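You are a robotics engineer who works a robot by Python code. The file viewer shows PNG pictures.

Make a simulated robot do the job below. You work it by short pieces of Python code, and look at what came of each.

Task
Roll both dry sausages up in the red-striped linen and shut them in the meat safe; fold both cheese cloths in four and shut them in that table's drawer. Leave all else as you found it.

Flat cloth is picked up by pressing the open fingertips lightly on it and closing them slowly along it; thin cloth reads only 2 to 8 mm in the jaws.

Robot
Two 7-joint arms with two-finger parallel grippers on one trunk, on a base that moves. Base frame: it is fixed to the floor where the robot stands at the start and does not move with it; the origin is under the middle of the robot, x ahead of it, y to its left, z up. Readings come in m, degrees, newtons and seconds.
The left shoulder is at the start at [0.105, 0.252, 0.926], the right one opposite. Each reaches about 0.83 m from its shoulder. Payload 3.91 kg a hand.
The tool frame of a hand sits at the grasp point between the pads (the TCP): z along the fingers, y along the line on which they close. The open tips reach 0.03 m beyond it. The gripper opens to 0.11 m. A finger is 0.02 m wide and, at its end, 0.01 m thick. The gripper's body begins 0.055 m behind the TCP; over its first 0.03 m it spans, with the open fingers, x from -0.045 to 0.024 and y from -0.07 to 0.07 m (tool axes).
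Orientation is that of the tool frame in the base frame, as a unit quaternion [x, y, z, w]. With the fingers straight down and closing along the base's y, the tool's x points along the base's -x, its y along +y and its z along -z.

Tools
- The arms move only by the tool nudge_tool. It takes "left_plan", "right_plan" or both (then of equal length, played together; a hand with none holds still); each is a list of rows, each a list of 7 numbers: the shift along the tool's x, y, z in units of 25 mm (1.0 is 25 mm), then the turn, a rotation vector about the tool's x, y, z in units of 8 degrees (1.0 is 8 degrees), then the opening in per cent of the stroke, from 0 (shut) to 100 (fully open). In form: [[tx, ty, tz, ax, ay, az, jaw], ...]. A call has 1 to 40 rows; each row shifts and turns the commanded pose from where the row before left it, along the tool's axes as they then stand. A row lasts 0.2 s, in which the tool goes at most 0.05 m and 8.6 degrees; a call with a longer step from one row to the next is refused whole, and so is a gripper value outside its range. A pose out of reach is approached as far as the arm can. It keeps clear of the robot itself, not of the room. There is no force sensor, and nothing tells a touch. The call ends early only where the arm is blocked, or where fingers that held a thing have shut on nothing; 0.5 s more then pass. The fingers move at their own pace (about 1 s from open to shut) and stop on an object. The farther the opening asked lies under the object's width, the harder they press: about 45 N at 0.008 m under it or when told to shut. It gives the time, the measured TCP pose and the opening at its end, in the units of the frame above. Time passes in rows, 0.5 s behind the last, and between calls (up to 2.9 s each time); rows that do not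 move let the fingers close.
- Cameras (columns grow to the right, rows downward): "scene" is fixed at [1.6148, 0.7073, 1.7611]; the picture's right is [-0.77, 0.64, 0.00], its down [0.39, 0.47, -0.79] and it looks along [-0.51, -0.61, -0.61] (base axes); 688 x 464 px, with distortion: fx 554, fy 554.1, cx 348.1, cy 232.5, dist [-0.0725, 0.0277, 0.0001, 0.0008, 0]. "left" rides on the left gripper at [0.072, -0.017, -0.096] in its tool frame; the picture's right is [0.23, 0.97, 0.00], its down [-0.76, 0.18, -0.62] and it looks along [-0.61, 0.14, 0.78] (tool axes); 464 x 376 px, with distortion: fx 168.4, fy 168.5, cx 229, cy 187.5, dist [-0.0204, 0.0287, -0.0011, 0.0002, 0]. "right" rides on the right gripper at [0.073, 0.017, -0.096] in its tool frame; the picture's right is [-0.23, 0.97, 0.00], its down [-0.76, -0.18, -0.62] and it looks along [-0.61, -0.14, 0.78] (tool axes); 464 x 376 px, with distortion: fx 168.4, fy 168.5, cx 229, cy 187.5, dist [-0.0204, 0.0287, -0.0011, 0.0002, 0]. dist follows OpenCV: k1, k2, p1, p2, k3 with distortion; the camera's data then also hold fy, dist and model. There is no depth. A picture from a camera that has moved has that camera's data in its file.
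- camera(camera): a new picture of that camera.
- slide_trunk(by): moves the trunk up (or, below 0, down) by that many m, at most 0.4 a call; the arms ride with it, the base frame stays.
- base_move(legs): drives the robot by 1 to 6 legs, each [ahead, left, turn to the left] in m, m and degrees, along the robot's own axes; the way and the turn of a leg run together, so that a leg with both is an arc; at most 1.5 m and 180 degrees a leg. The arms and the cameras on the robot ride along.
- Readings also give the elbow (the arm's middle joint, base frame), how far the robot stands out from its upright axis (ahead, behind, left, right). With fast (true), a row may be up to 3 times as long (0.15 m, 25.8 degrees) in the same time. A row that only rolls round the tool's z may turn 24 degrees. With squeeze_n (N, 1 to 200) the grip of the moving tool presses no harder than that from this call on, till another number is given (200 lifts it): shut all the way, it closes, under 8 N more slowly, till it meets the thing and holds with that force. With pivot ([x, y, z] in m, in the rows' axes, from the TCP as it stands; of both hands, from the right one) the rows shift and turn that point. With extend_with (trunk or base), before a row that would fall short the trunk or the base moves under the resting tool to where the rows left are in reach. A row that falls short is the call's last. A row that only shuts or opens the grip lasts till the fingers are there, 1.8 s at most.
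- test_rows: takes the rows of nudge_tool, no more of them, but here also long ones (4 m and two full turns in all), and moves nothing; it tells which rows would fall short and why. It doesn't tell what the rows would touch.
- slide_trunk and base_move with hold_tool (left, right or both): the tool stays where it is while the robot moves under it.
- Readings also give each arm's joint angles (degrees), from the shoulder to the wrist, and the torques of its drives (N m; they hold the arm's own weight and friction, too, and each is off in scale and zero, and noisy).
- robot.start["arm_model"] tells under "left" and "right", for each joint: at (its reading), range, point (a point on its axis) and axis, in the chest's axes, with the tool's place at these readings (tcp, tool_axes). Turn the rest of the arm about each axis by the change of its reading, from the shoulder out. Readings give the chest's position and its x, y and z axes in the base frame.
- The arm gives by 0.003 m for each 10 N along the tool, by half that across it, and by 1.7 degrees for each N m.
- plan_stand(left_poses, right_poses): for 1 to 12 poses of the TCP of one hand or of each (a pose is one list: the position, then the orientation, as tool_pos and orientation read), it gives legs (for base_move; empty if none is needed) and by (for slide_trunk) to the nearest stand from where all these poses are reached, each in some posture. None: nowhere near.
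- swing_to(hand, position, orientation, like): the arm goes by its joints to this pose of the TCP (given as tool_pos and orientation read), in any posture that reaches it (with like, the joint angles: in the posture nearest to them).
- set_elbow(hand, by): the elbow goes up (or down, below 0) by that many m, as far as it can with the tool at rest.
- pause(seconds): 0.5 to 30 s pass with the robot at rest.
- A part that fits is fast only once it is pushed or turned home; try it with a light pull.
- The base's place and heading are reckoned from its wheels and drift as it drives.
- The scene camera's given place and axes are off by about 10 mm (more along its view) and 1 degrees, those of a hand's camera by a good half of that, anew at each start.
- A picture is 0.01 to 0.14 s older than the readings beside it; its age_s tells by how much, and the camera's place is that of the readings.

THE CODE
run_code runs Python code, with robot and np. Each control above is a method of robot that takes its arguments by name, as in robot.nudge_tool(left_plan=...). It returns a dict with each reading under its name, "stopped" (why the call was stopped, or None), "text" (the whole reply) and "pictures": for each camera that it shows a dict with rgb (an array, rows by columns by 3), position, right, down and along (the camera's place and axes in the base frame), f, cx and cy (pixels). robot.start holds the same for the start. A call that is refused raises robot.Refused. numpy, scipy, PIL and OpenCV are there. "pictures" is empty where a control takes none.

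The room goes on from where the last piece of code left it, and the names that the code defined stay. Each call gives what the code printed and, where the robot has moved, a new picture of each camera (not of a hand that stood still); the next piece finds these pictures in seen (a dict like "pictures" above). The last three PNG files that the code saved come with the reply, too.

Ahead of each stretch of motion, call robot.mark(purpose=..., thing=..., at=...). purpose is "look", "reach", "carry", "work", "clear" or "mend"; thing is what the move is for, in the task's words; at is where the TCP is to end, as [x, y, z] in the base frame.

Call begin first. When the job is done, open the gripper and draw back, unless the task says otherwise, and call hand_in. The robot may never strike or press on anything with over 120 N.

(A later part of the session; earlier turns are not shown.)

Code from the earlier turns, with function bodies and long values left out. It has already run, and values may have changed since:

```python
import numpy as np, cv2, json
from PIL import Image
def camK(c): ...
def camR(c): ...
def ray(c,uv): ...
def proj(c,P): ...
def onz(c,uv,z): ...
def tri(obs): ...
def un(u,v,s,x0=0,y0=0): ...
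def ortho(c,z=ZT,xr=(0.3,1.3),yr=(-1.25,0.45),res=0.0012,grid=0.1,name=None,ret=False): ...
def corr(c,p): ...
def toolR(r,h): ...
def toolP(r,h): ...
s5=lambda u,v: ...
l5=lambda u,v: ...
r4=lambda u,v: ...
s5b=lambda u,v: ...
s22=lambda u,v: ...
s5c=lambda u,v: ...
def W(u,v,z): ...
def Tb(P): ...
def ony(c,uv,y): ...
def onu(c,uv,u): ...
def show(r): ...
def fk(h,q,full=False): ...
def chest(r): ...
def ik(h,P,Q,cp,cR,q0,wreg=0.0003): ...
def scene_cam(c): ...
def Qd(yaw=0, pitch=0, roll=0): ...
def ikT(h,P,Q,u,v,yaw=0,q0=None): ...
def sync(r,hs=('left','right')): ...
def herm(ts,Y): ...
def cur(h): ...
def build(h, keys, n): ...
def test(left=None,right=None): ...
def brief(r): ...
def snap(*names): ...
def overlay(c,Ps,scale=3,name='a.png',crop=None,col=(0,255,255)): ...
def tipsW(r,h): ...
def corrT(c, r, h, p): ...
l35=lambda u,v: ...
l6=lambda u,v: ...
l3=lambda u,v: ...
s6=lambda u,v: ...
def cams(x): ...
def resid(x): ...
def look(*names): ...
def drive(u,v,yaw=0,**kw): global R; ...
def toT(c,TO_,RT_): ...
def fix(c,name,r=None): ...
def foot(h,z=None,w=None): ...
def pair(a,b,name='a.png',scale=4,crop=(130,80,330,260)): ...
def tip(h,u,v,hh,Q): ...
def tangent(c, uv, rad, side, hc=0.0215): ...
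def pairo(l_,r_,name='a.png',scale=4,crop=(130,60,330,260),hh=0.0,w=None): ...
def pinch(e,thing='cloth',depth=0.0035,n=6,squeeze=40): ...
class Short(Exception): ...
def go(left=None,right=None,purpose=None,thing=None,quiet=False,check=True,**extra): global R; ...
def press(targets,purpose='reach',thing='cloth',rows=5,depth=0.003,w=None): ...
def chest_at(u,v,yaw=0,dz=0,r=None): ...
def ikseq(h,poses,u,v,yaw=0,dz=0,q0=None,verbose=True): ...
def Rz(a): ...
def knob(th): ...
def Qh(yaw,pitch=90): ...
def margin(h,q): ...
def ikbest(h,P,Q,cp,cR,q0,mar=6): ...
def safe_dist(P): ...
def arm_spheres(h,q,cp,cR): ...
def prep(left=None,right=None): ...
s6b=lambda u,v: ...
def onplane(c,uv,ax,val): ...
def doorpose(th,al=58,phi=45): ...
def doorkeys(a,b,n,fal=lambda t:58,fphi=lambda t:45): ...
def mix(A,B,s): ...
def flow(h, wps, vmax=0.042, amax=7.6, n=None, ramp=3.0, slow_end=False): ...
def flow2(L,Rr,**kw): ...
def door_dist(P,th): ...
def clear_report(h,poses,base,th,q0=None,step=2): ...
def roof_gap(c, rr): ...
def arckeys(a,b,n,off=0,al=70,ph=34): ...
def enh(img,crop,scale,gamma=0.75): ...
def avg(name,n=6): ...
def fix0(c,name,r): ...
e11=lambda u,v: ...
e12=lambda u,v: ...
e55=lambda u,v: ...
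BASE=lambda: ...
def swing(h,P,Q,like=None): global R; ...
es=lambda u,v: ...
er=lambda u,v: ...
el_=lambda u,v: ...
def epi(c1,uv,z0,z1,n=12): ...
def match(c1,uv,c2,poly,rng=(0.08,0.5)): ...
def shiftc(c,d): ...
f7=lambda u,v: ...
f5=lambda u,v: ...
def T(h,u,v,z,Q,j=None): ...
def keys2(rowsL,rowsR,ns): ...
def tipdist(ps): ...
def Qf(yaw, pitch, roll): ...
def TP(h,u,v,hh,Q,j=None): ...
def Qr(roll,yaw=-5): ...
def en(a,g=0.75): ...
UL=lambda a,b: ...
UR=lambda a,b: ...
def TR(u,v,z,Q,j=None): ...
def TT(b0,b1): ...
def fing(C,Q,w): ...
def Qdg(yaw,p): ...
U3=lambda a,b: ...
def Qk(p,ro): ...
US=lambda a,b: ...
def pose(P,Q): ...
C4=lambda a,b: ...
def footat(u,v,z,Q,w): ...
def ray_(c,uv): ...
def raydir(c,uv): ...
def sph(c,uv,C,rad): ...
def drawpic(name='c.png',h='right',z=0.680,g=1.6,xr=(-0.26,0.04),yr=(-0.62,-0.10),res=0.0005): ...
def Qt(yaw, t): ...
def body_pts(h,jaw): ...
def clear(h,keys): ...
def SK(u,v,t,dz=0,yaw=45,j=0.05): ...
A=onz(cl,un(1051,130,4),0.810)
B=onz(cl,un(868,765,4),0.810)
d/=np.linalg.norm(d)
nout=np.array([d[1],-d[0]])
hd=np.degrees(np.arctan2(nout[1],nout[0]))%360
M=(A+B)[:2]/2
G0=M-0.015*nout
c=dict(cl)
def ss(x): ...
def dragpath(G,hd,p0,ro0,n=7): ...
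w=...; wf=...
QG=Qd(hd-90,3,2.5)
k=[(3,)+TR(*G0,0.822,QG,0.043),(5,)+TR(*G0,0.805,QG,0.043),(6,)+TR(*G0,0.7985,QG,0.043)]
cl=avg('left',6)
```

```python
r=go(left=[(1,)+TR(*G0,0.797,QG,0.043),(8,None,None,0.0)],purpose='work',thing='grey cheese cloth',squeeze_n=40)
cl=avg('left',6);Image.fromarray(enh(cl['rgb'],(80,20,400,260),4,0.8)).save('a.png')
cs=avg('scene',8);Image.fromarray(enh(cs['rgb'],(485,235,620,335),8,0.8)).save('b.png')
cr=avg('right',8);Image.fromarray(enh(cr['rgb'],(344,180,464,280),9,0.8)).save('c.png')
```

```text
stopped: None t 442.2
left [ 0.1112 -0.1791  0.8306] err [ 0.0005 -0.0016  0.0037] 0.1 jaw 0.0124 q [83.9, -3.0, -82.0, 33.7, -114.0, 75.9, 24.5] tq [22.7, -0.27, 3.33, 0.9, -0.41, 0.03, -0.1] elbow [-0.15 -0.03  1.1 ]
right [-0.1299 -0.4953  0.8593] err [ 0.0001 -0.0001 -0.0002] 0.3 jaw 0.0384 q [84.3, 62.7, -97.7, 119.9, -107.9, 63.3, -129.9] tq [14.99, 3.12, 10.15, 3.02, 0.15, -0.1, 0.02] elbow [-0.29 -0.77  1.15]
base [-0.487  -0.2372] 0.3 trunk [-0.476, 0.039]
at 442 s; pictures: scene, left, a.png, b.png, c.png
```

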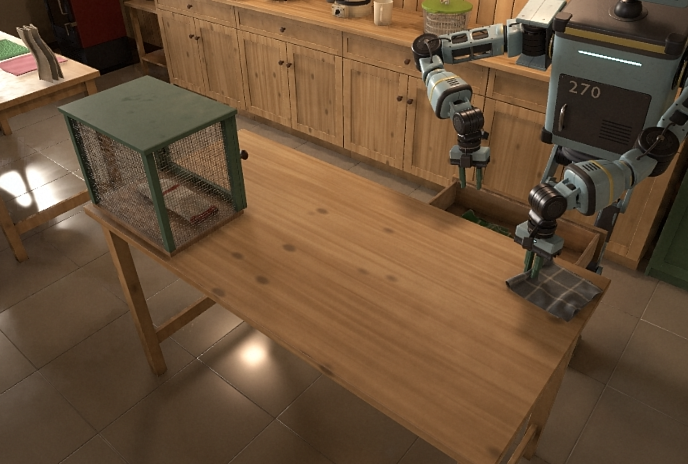

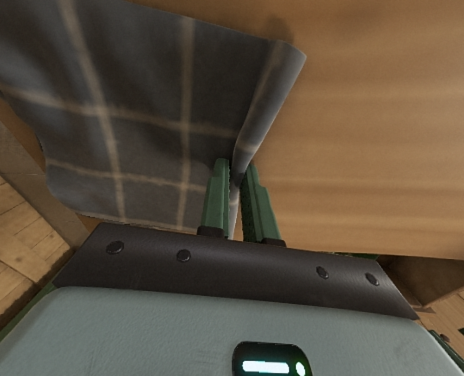

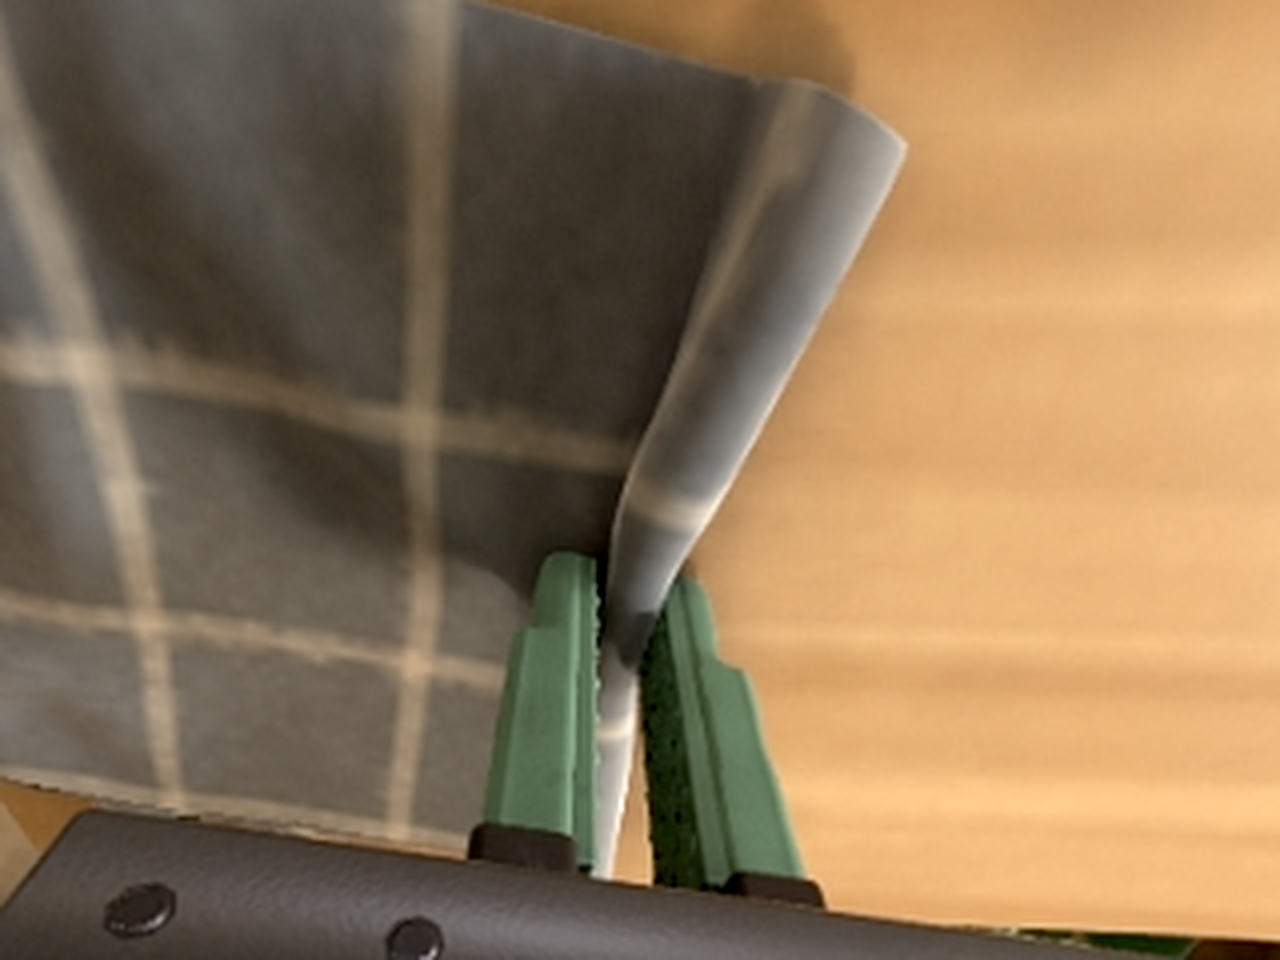

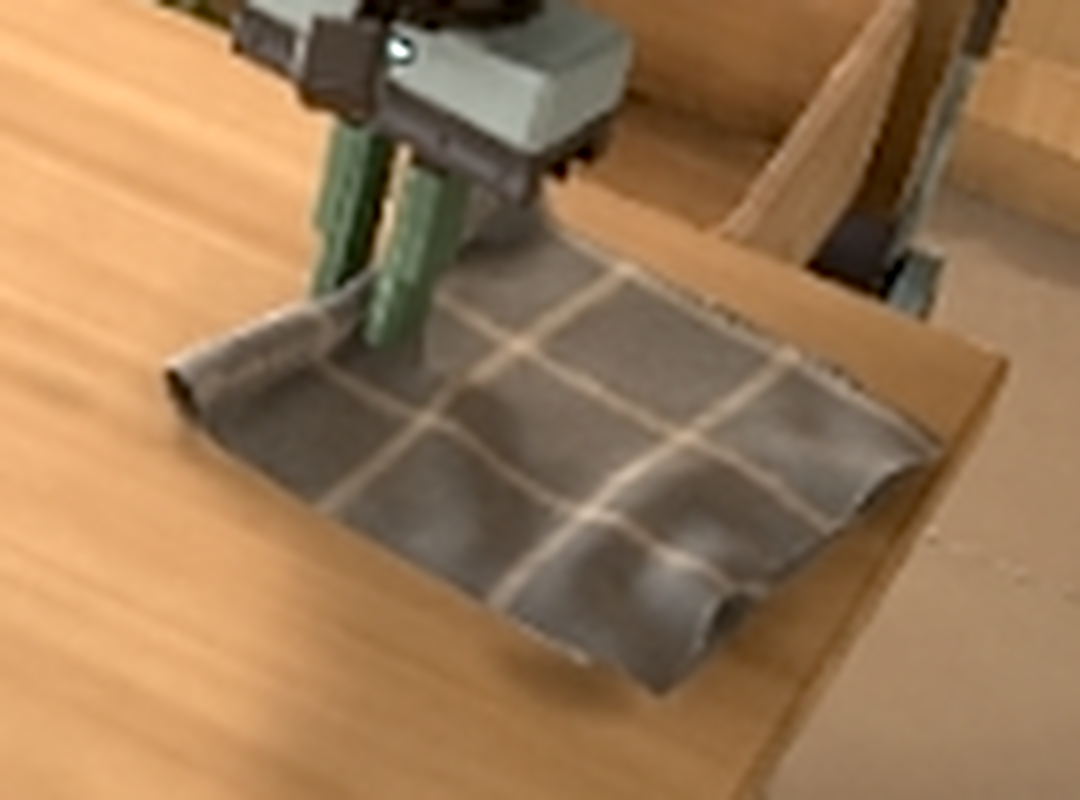

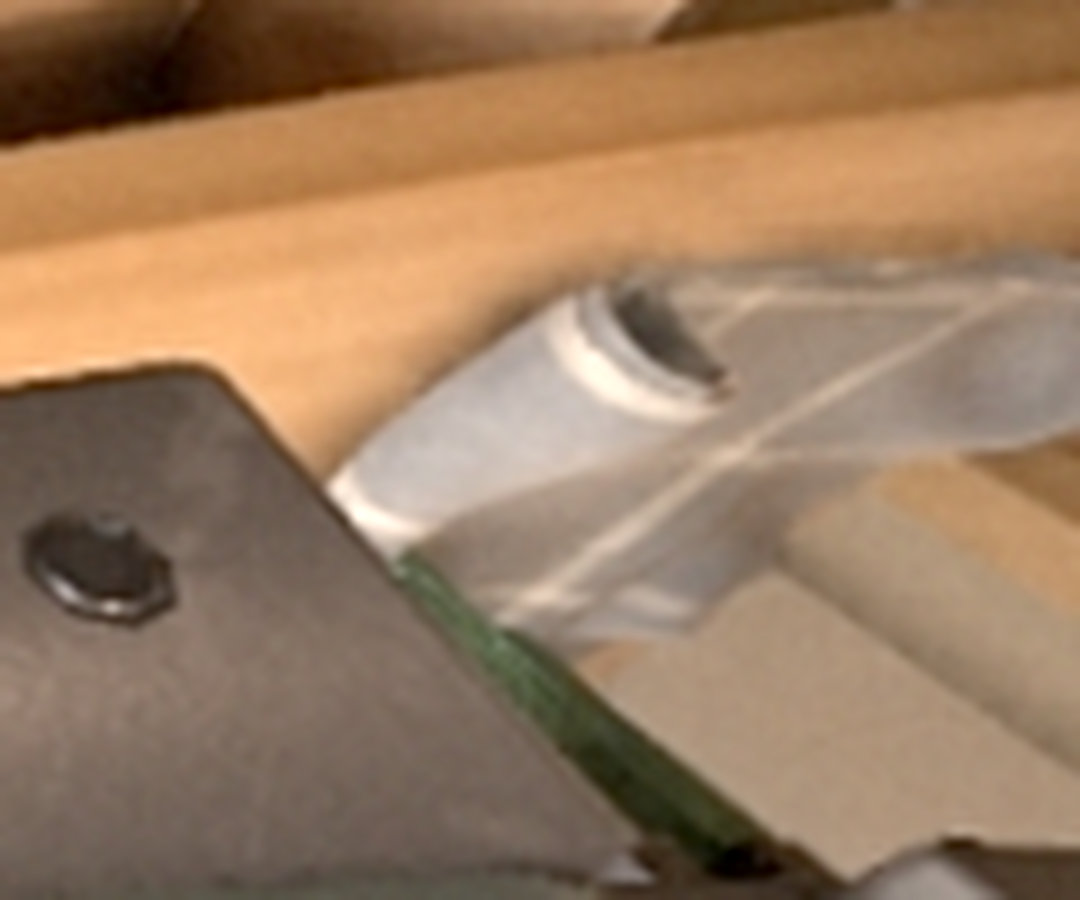

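```python
w=dragpath(G0,hd,8,-6)
k=flow('left',[TR(*(G0+0.003*nout),0.810,Qd(hd-90,5,0),0.0)]+w,vmax=0.02,amax=6)
print(len(k))
r=go(left=k,purpose='carry',thing='grey cheese cloth')
cs=avg('scene',8);cs2=shiftc(cs,np.array([-0.010,-0.006,0.010]));Image.fromarray(enh(cs['rgb'],(440,190,620,335),6,0.8)).save('b.png')
ortho(cs2,z=0.803,xr=(-0.06,0.30),yr=(-0.42,0.02),res=0.0005,grid=0.05,name='c.png')
cl=drawpic('a.png','left',z=0.803,g=1.2,xr=(-0.06,0.30),yr=(-0.42,0.02),res=0.0005)
```

```text
19
stopped: None t 446.4
left [ 0.0241 -0.2225  0.8397] err [ 0.0003 -0.0005 -0.    ] 0.2 jaw 0.0118 q [86.1, 8.9, -94.7, 72.8, -114.4, 74.1, -21.8] tq [23.71, -0.67, 9.39, 1.46, -0.36, 0.02, -0.08] elbow [-0.15  0.04  1.11]
right [-0.1294 -0.4952  0.8591] err [ 0.0006 -0.     -0.0004] 0.3 jaw 0.0384 q [84.3, 62.7, -97.7, 119.9, -107.9, 63.3, -129.9] tq [15.09, 3.03, 10.13, 2.99, 0.17, -0.12, -0.01] elbow [-0.29 -0.77  1.15]
base [-0.487  -0.2372] 0.3 trunk [-0.476, 0.039]
at 446 s; pictures: scene, left, b.png, c.png, a.png
```

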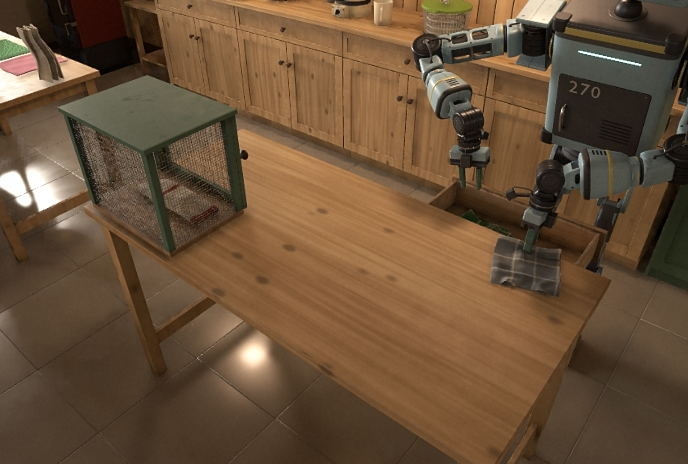

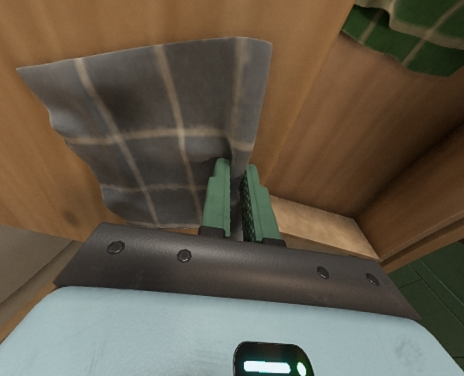

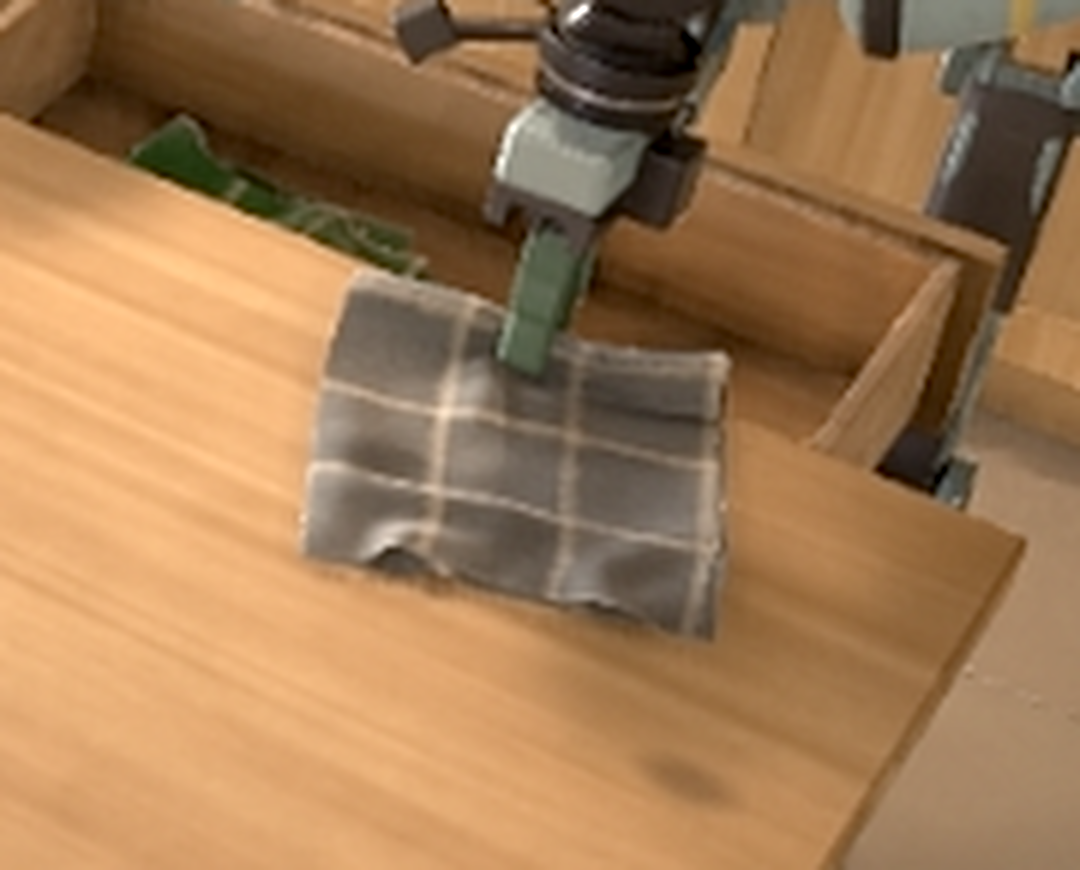

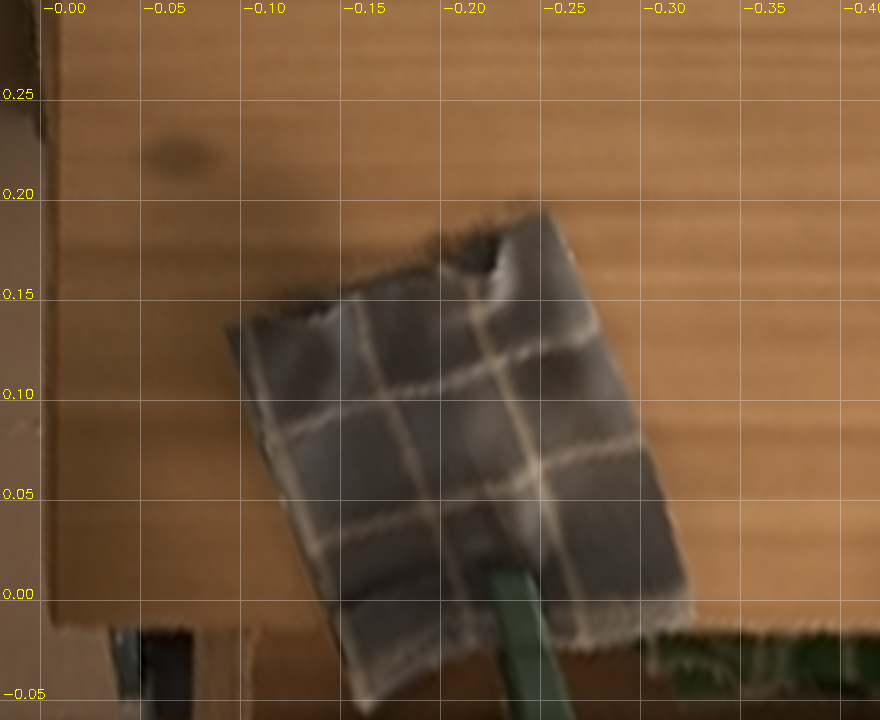

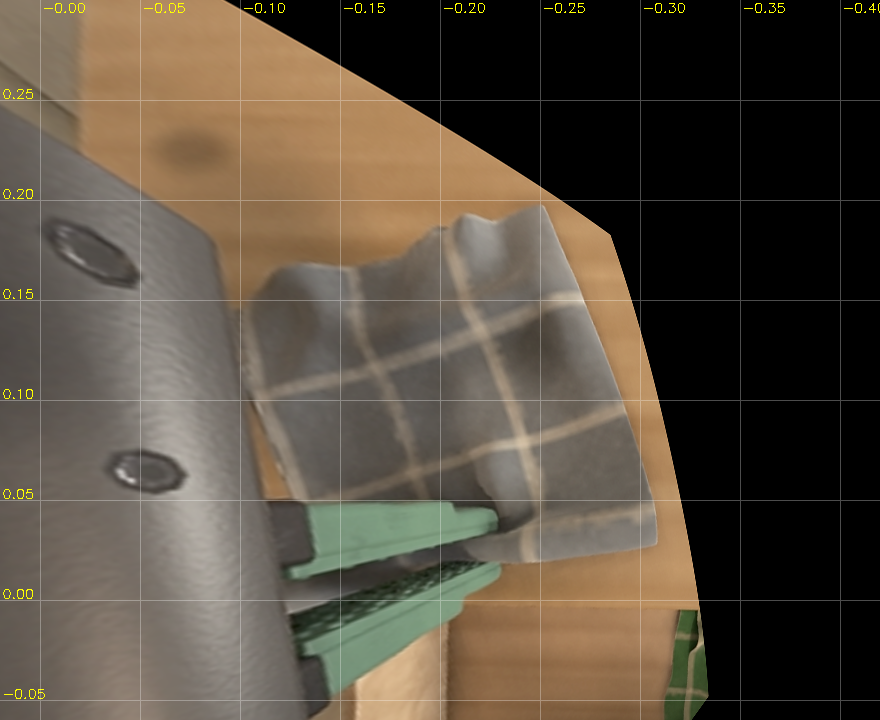

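```python
k=flow('left',[TR(0.010,-0.236,0.810,Qd(76,8),0.0),TR(-0.018,-0.236,0.810,Qd(68,8),0.0)],vmax=0.012,amax=5,ramp=2)
print(len(k))
r=go(left=k,purpose='carry',thing='grey cheese cloth')
cs=avg('scene',8);cs2=shiftc(cs,np.array([-0.010,-0.006,0.010]));Image.fromarray(enh(cs['rgb'],(440,190,620,335),6,0.8)).save('b.png')
ortho(cs2,z=0.803,xr=(-0.10,0.26),yr=(-0.42,0.02),res=0.0005,grid=0.05,name='c.png')
cl=drawpic('a.png','left',z=0.803,g=1.2,xr=(-0.10,0.26),yr=(-0.42,0.02),res=0.0005)
```

```text
7
stopped: None t 448.4
left [-0.0226 -0.2361  0.8401] err [-0.0005 -0.0001  0.0004] 0.2 jaw 0.0024 q [87.3, 9.9, -98.9, 83.3, -115.8, 74.7, -33.1] tq [22.41, -1.21, 9.75, 1.07, -0.17, -0.02, -0.11] elbow [-0.15  0.05  1.11]
right [-0.1296 -0.4953  0.8591] err [ 0.0004 -0.0001 -0.0004] 0.3 jaw 0.0384 q [84.3, 62.7, -97.7, 119.9, -107.9, 63.3, -129.9] tq [15.04, 3.31, 10.14, 3.14, 0.16, -0.14, -0.02] elbow [-0.29 -0.77  1.15]
base [-0.487  -0.2372] 0.3 trunk [-0.476, 0.039]
at 448 s; pictures: scene, left, b.png, c.png, a.png
```

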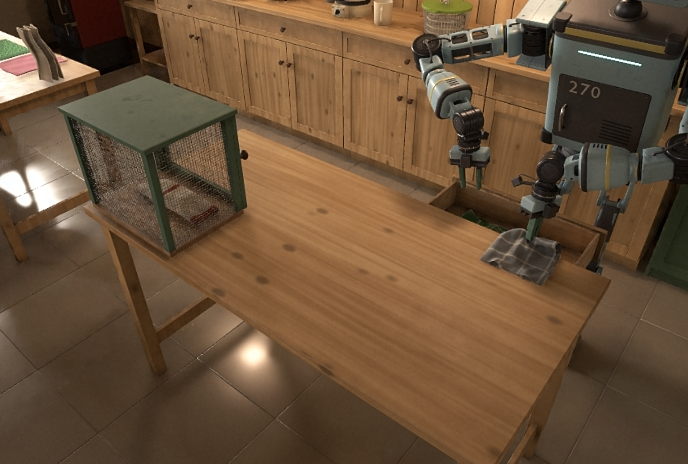

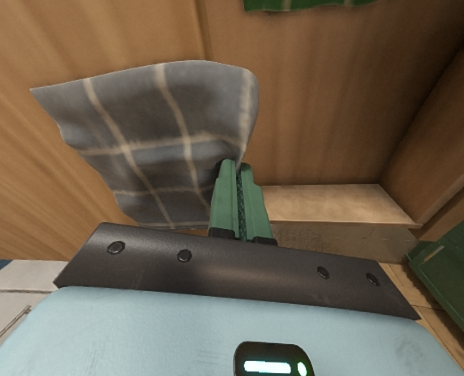

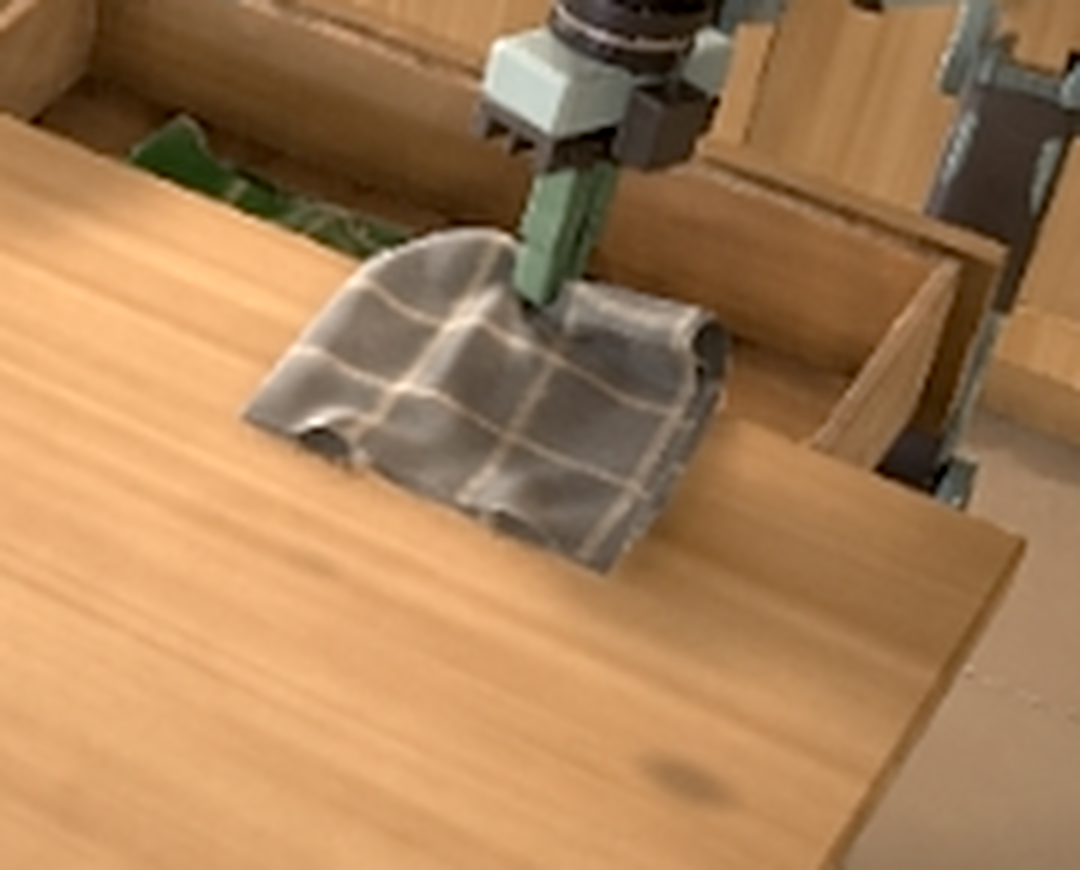

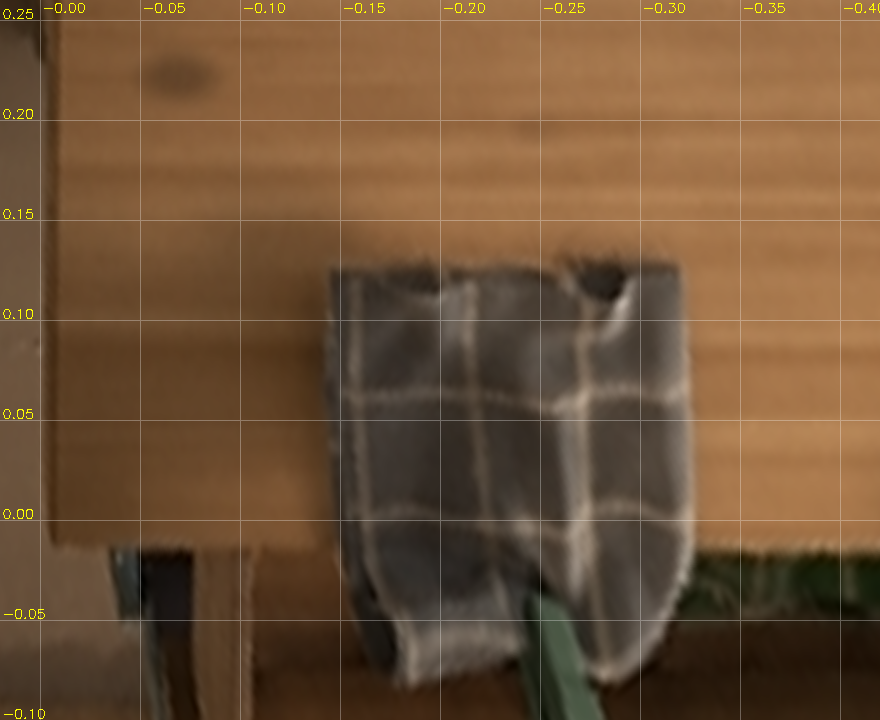

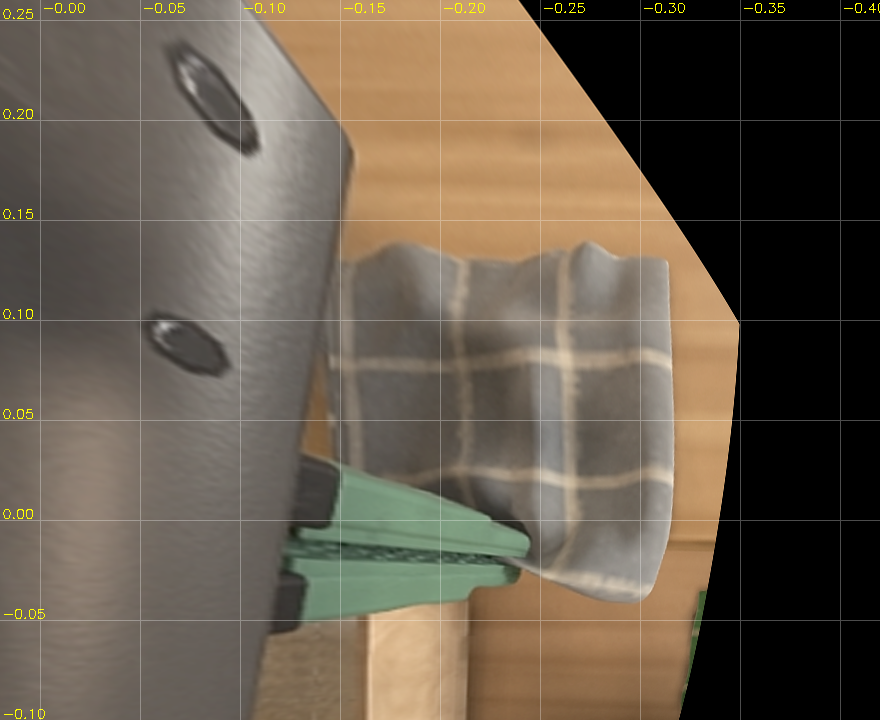

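```python
cr=avg('right',12);cl=avg('left',10)
Image.fromarray(enh(cr['rgb'],(334,150,464,280),9,0.8)).save('c.png')
Image.fromarray(enh(cl['rgb'],(130,40,310,250),6,0.8)).save('a.png')
cs=avg('scene',16);Image.fromarray(enh(cs['rgb'],(475,210,575,295),12,0.8)).save('b.png')
```

```text
at 448 s; pictures: c.png, a.png, b.png
```

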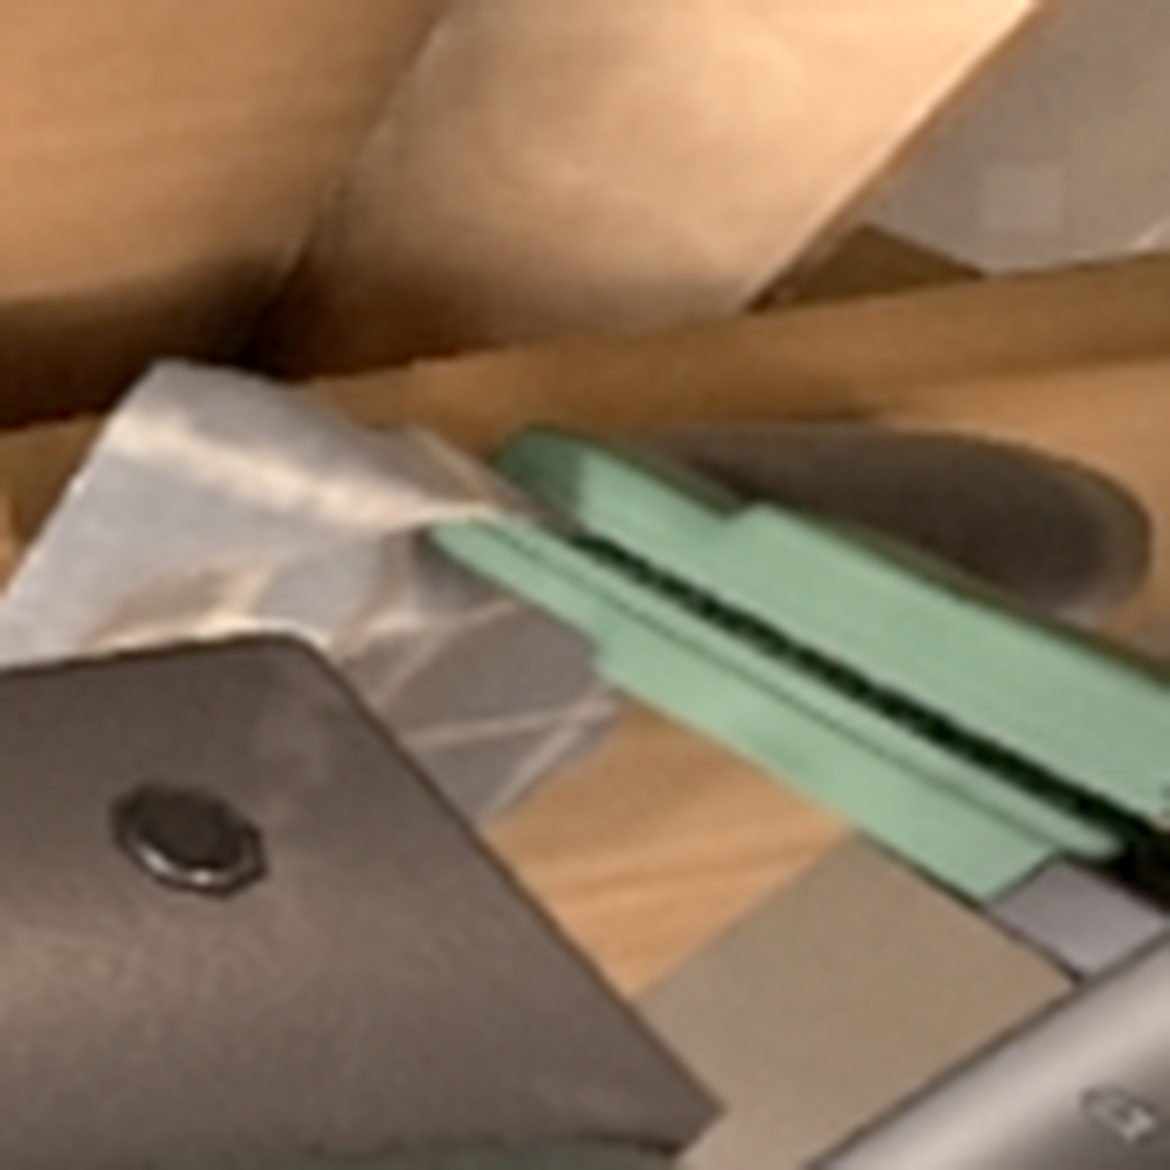

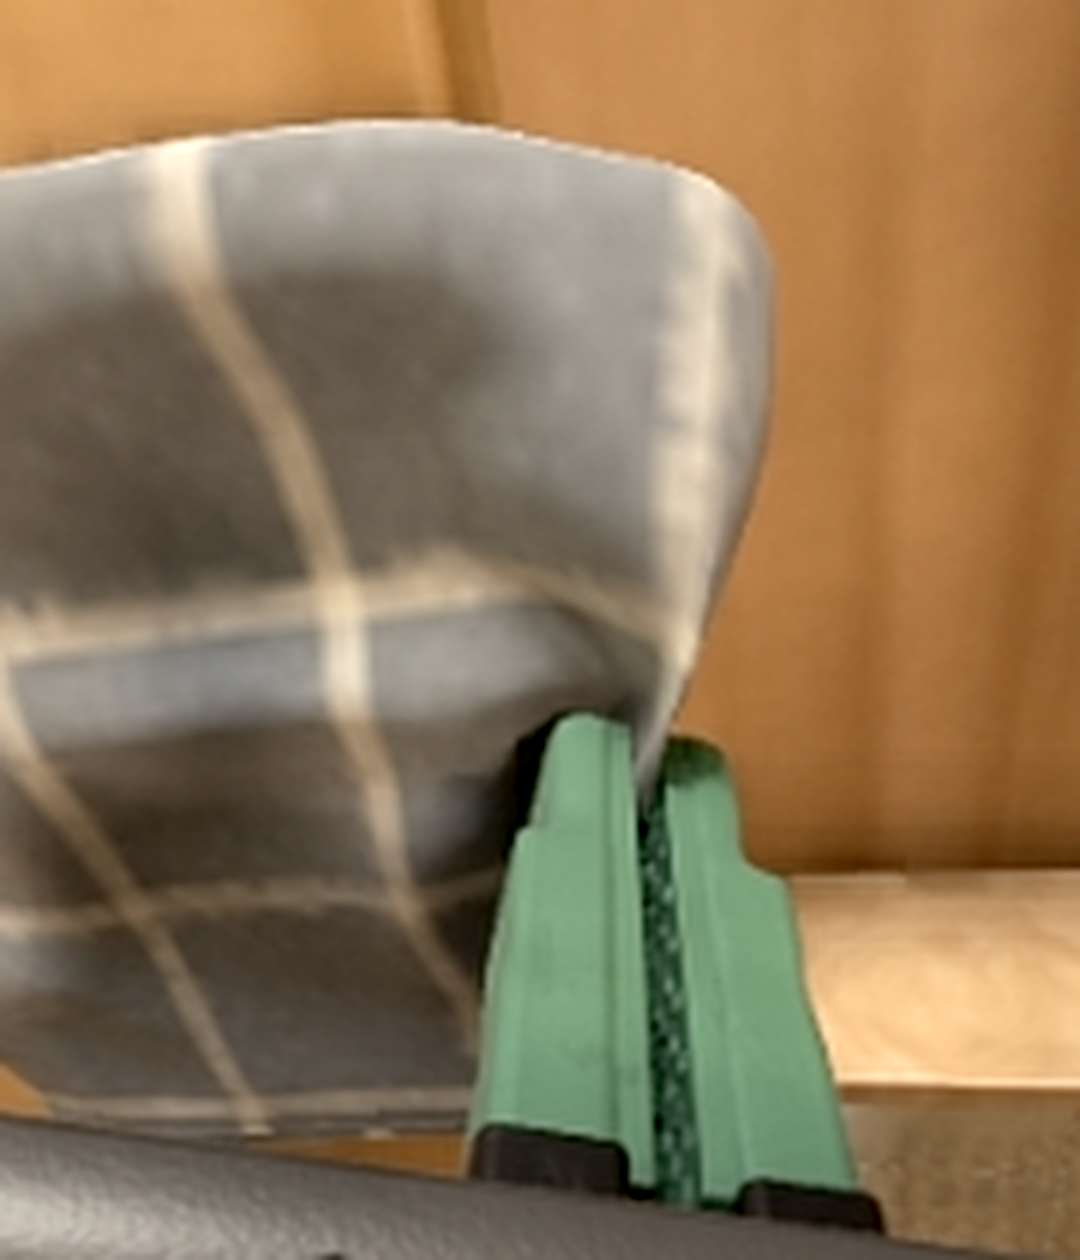

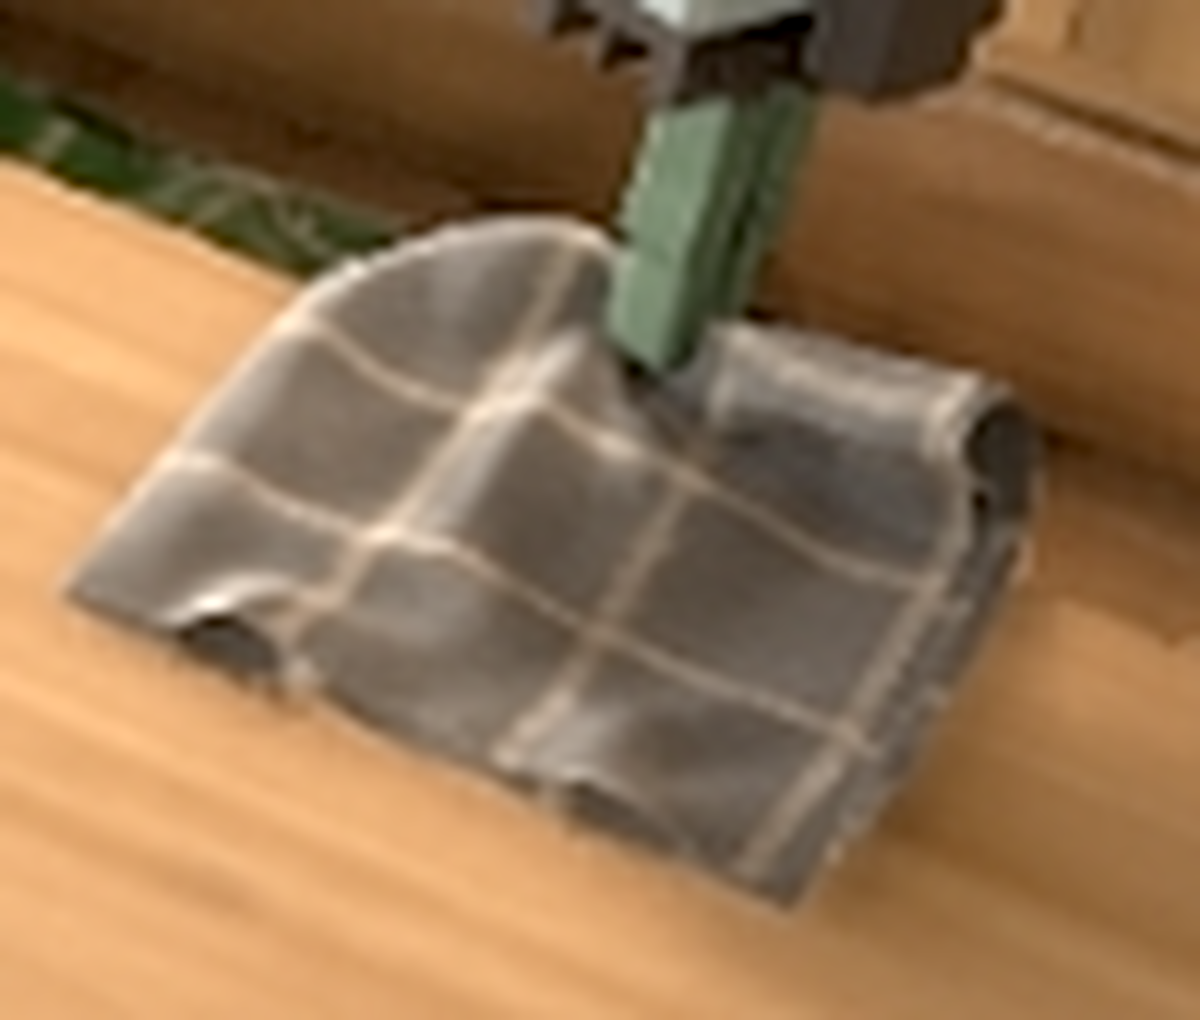

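```python
k=flow('left',[TR(-0.045,-0.234,0.795,Qd(73,9,-3),0.0),TR(-0.068,-0.232,0.76,Qd(78,10,-7),0.0),TR(-0.092,-0.230,0.722,Qd(82,8,-8),0.0),TR(-0.120,-0.229,0.702,Qd(85,4,-6),0.0),TR(-0.150,-0.228,0.694,Qd(87,0,-3),0.0)],vmax=0.02,amax=5,ramp=2)
print(len(k),clear('left',k[3:]))
r=go(left=k,purpose='carry',thing='grey cheese cloth')
cl=drawpic('a.png','left',z=0.675,g=1.6,xr=(-0.25,0.08),yr=(-0.40,-0.08),res=0.0004)
cr=drawpic('b.png','right',z=0.68,g=1.6,xr=(-0.25,0.08),yr=(-0.40,-0.08),res=0.0004)
Image.fromarray(enh(cr['rgb'],(264,40,464,240),5,0.7)).save('c.png')
```

```text
11 {'table': (0.025, 4), 'front': (0.031, 11), 'lw': (0.06, 8), 'rw': (0.282, 11)}
stopped: None t 451.1
left [-0.1503 -0.2261  0.7244] err [-0.0003  0.0003  0.0004] 0.4 jaw 0.0024 q [70.3, 14.0, -102.0, 90.5, -126.8, 69.6, -6.9] tq [17.09, -1.75, 8.07, 2.68, -0.16, -0.11, -0.05] elbow [-0.2   0.07  1.02]
right [-0.1295 -0.4951  0.8592] err [ 0.0005  0.0001 -0.0003] 0.3 jaw 0.0384 q [84.3, 62.7, -97.7, 119.9, -107.9, 63.3, -129.9] tq [14.83, 3.13, 10.12, 3.0, 0.17, -0.16, 0.0] elbow [-0.29 -0.77  1.15]
base [-0.487  -0.2372] 0.3 trunk [-0.476, 0.039]
at 451 s; pictures: scene, left, a.png, b.png, c.png
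```

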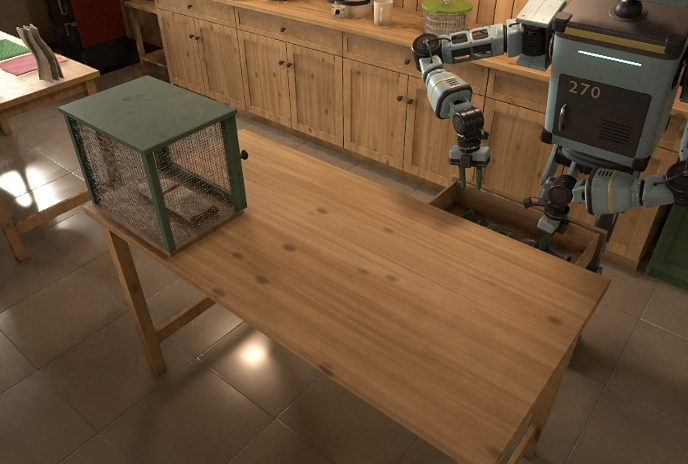

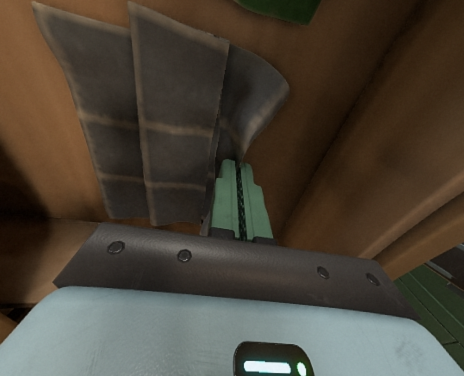

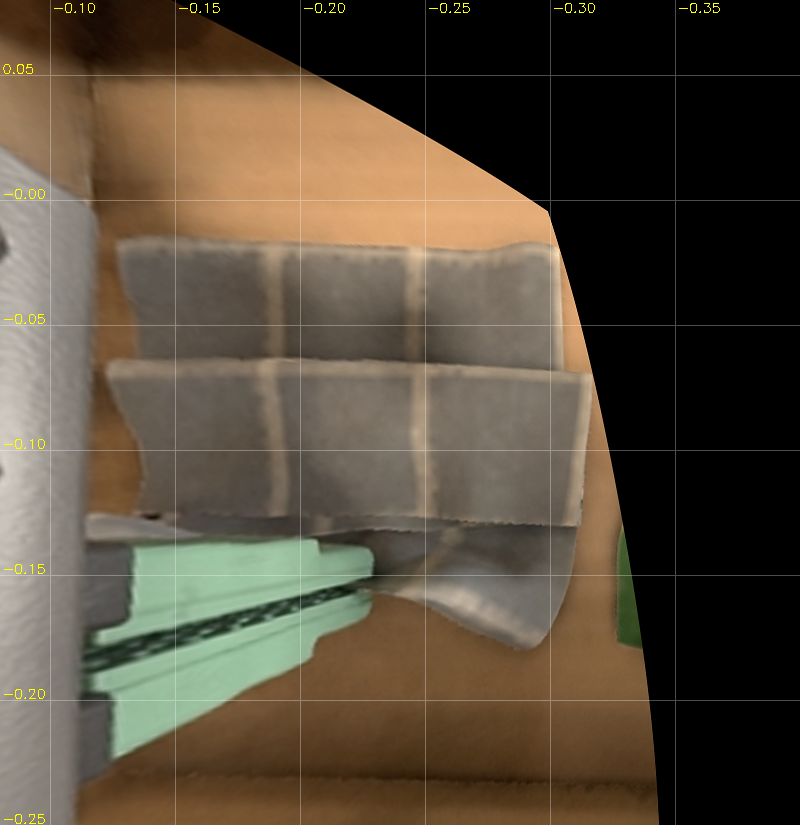

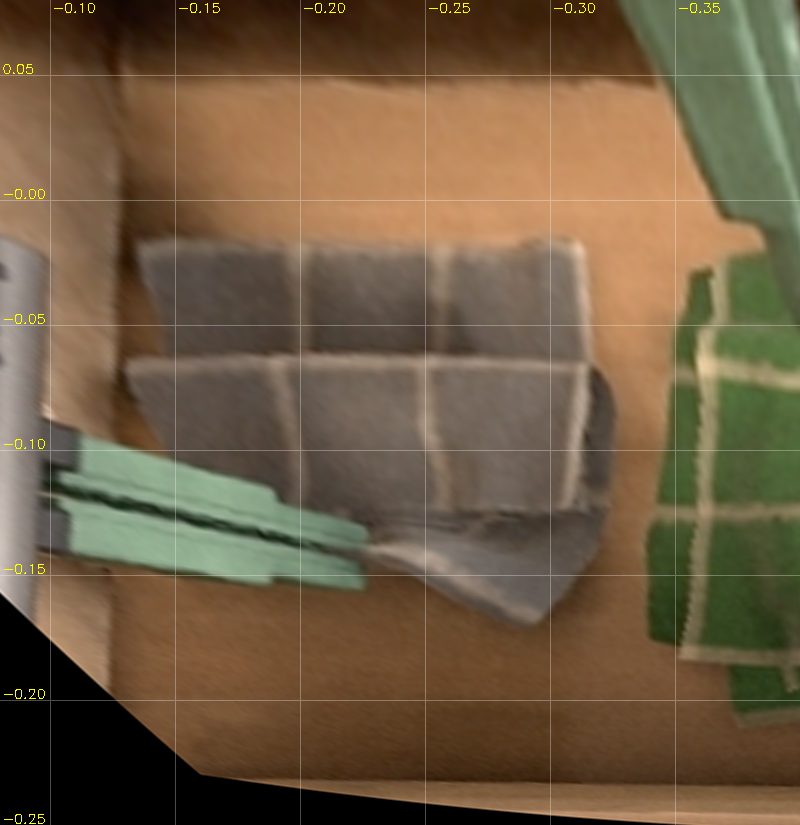

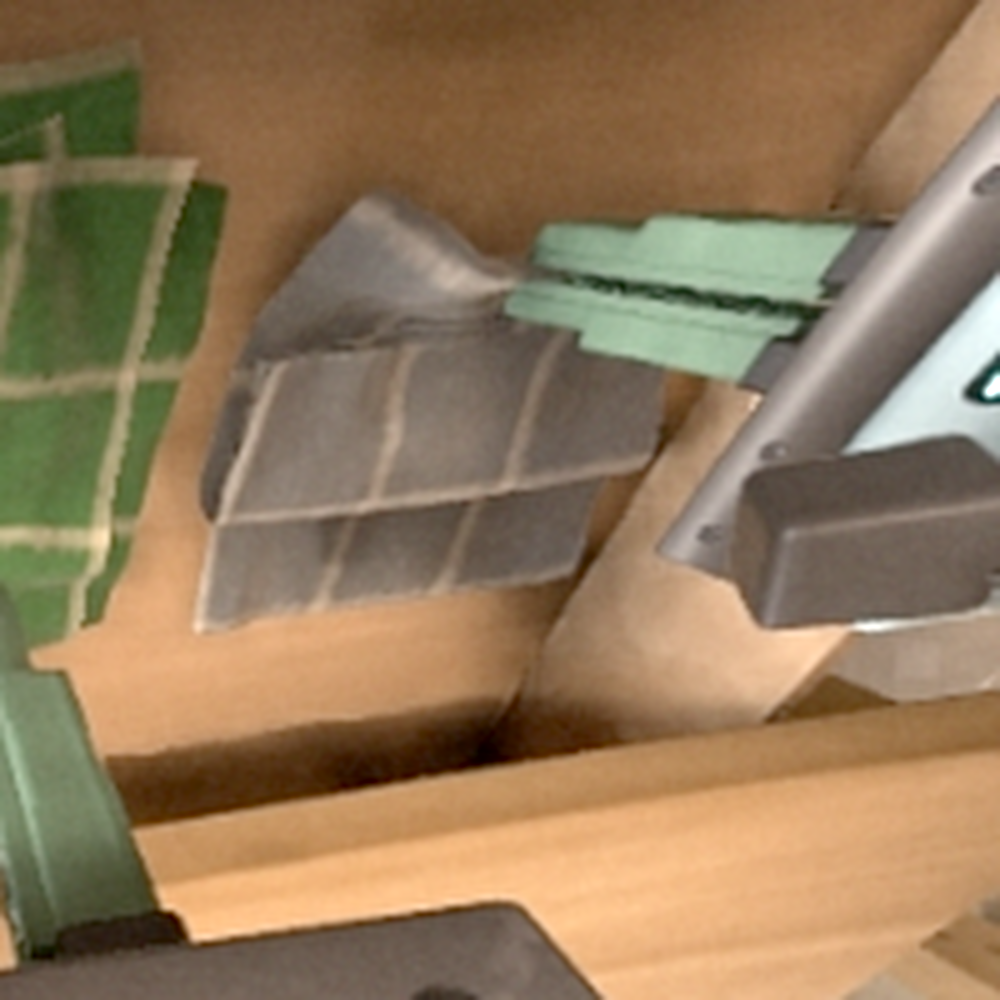

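```python
k=[(1,)+TR(-0.156,-0.228,0.693,Qd(88,0,-2),0.0),(3,)+TR(-0.178,-0.229,0.690,Qd(90),0.0),(4,)+TR(-0.181,-0.229,0.689,Qd(90),0.0),(6,)+TR(-0.188,-0.229,0.694,Qd(90),0.018),(8,)+TR(-0.186,-0.229,0.725,Qd(82),0.03),(13,)+TR(-0.175,-0.225,0.742,Qd(42),0.06),(19,)+TR(-0.160,-0.222,0.735,Qd(0,0,0),0.09)]
print(clear('left',k));test(left=k)
r=go(left=k,purpose='carry',thing='grey cheese cloth')
cl=drawpic('a.png','left',z=0.675,g=1.6,xr=(-0.25,0.05),yr=(-0.40,-0.08),res=0.0004)
cr=drawpic('b.png','right',z=0.68,g=1.6,xr=(-0.25,0.05),yr=(-0.40,-0.08),res=0.0004)
Image.fromarray(enh(cl['rgb'],(80,20,380,250),4,0.7)).save('c.png')
```

```text
{'table': (0.09, 1), 'front': (0.006, 4), 'lw': (0.051, 19), 'rw': (0.273, 4)}
rows stretched to 24
every row is in reach
rows stretched to 24
stopped: None t 456.2
left [-0.1605 -0.2216  0.765 ] err [-0.0005  0.0004  0.    ] 0.2 jaw 0.0896 q [86.2, 10.8, -116.2, 98.0, -115.8, 65.1, -82.7] tq [19.6, -0.49, 8.56, 1.69, -0.16, -0.02, -0.11] elbow [-0.15  0.05  1.1 ]
right [-0.1295 -0.4952  0.8591] err [ 0.0005  0.     -0.0004] 0.3 jaw 0.0384 q [84.3, 62.7, -97.7, 119.9, -107.9, 63.3, -129.9] tq [15.0, 3.36, 10.15, 3.0, 0.16, -0.16, -0.01] elbow [-0.29 -0.77  1.15]
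base [-0.487  -0.2372] 0.3 trunk [-0.476, 0.039]
at 456 s; pictures: scene, left, a.png, b.png, c.png
```

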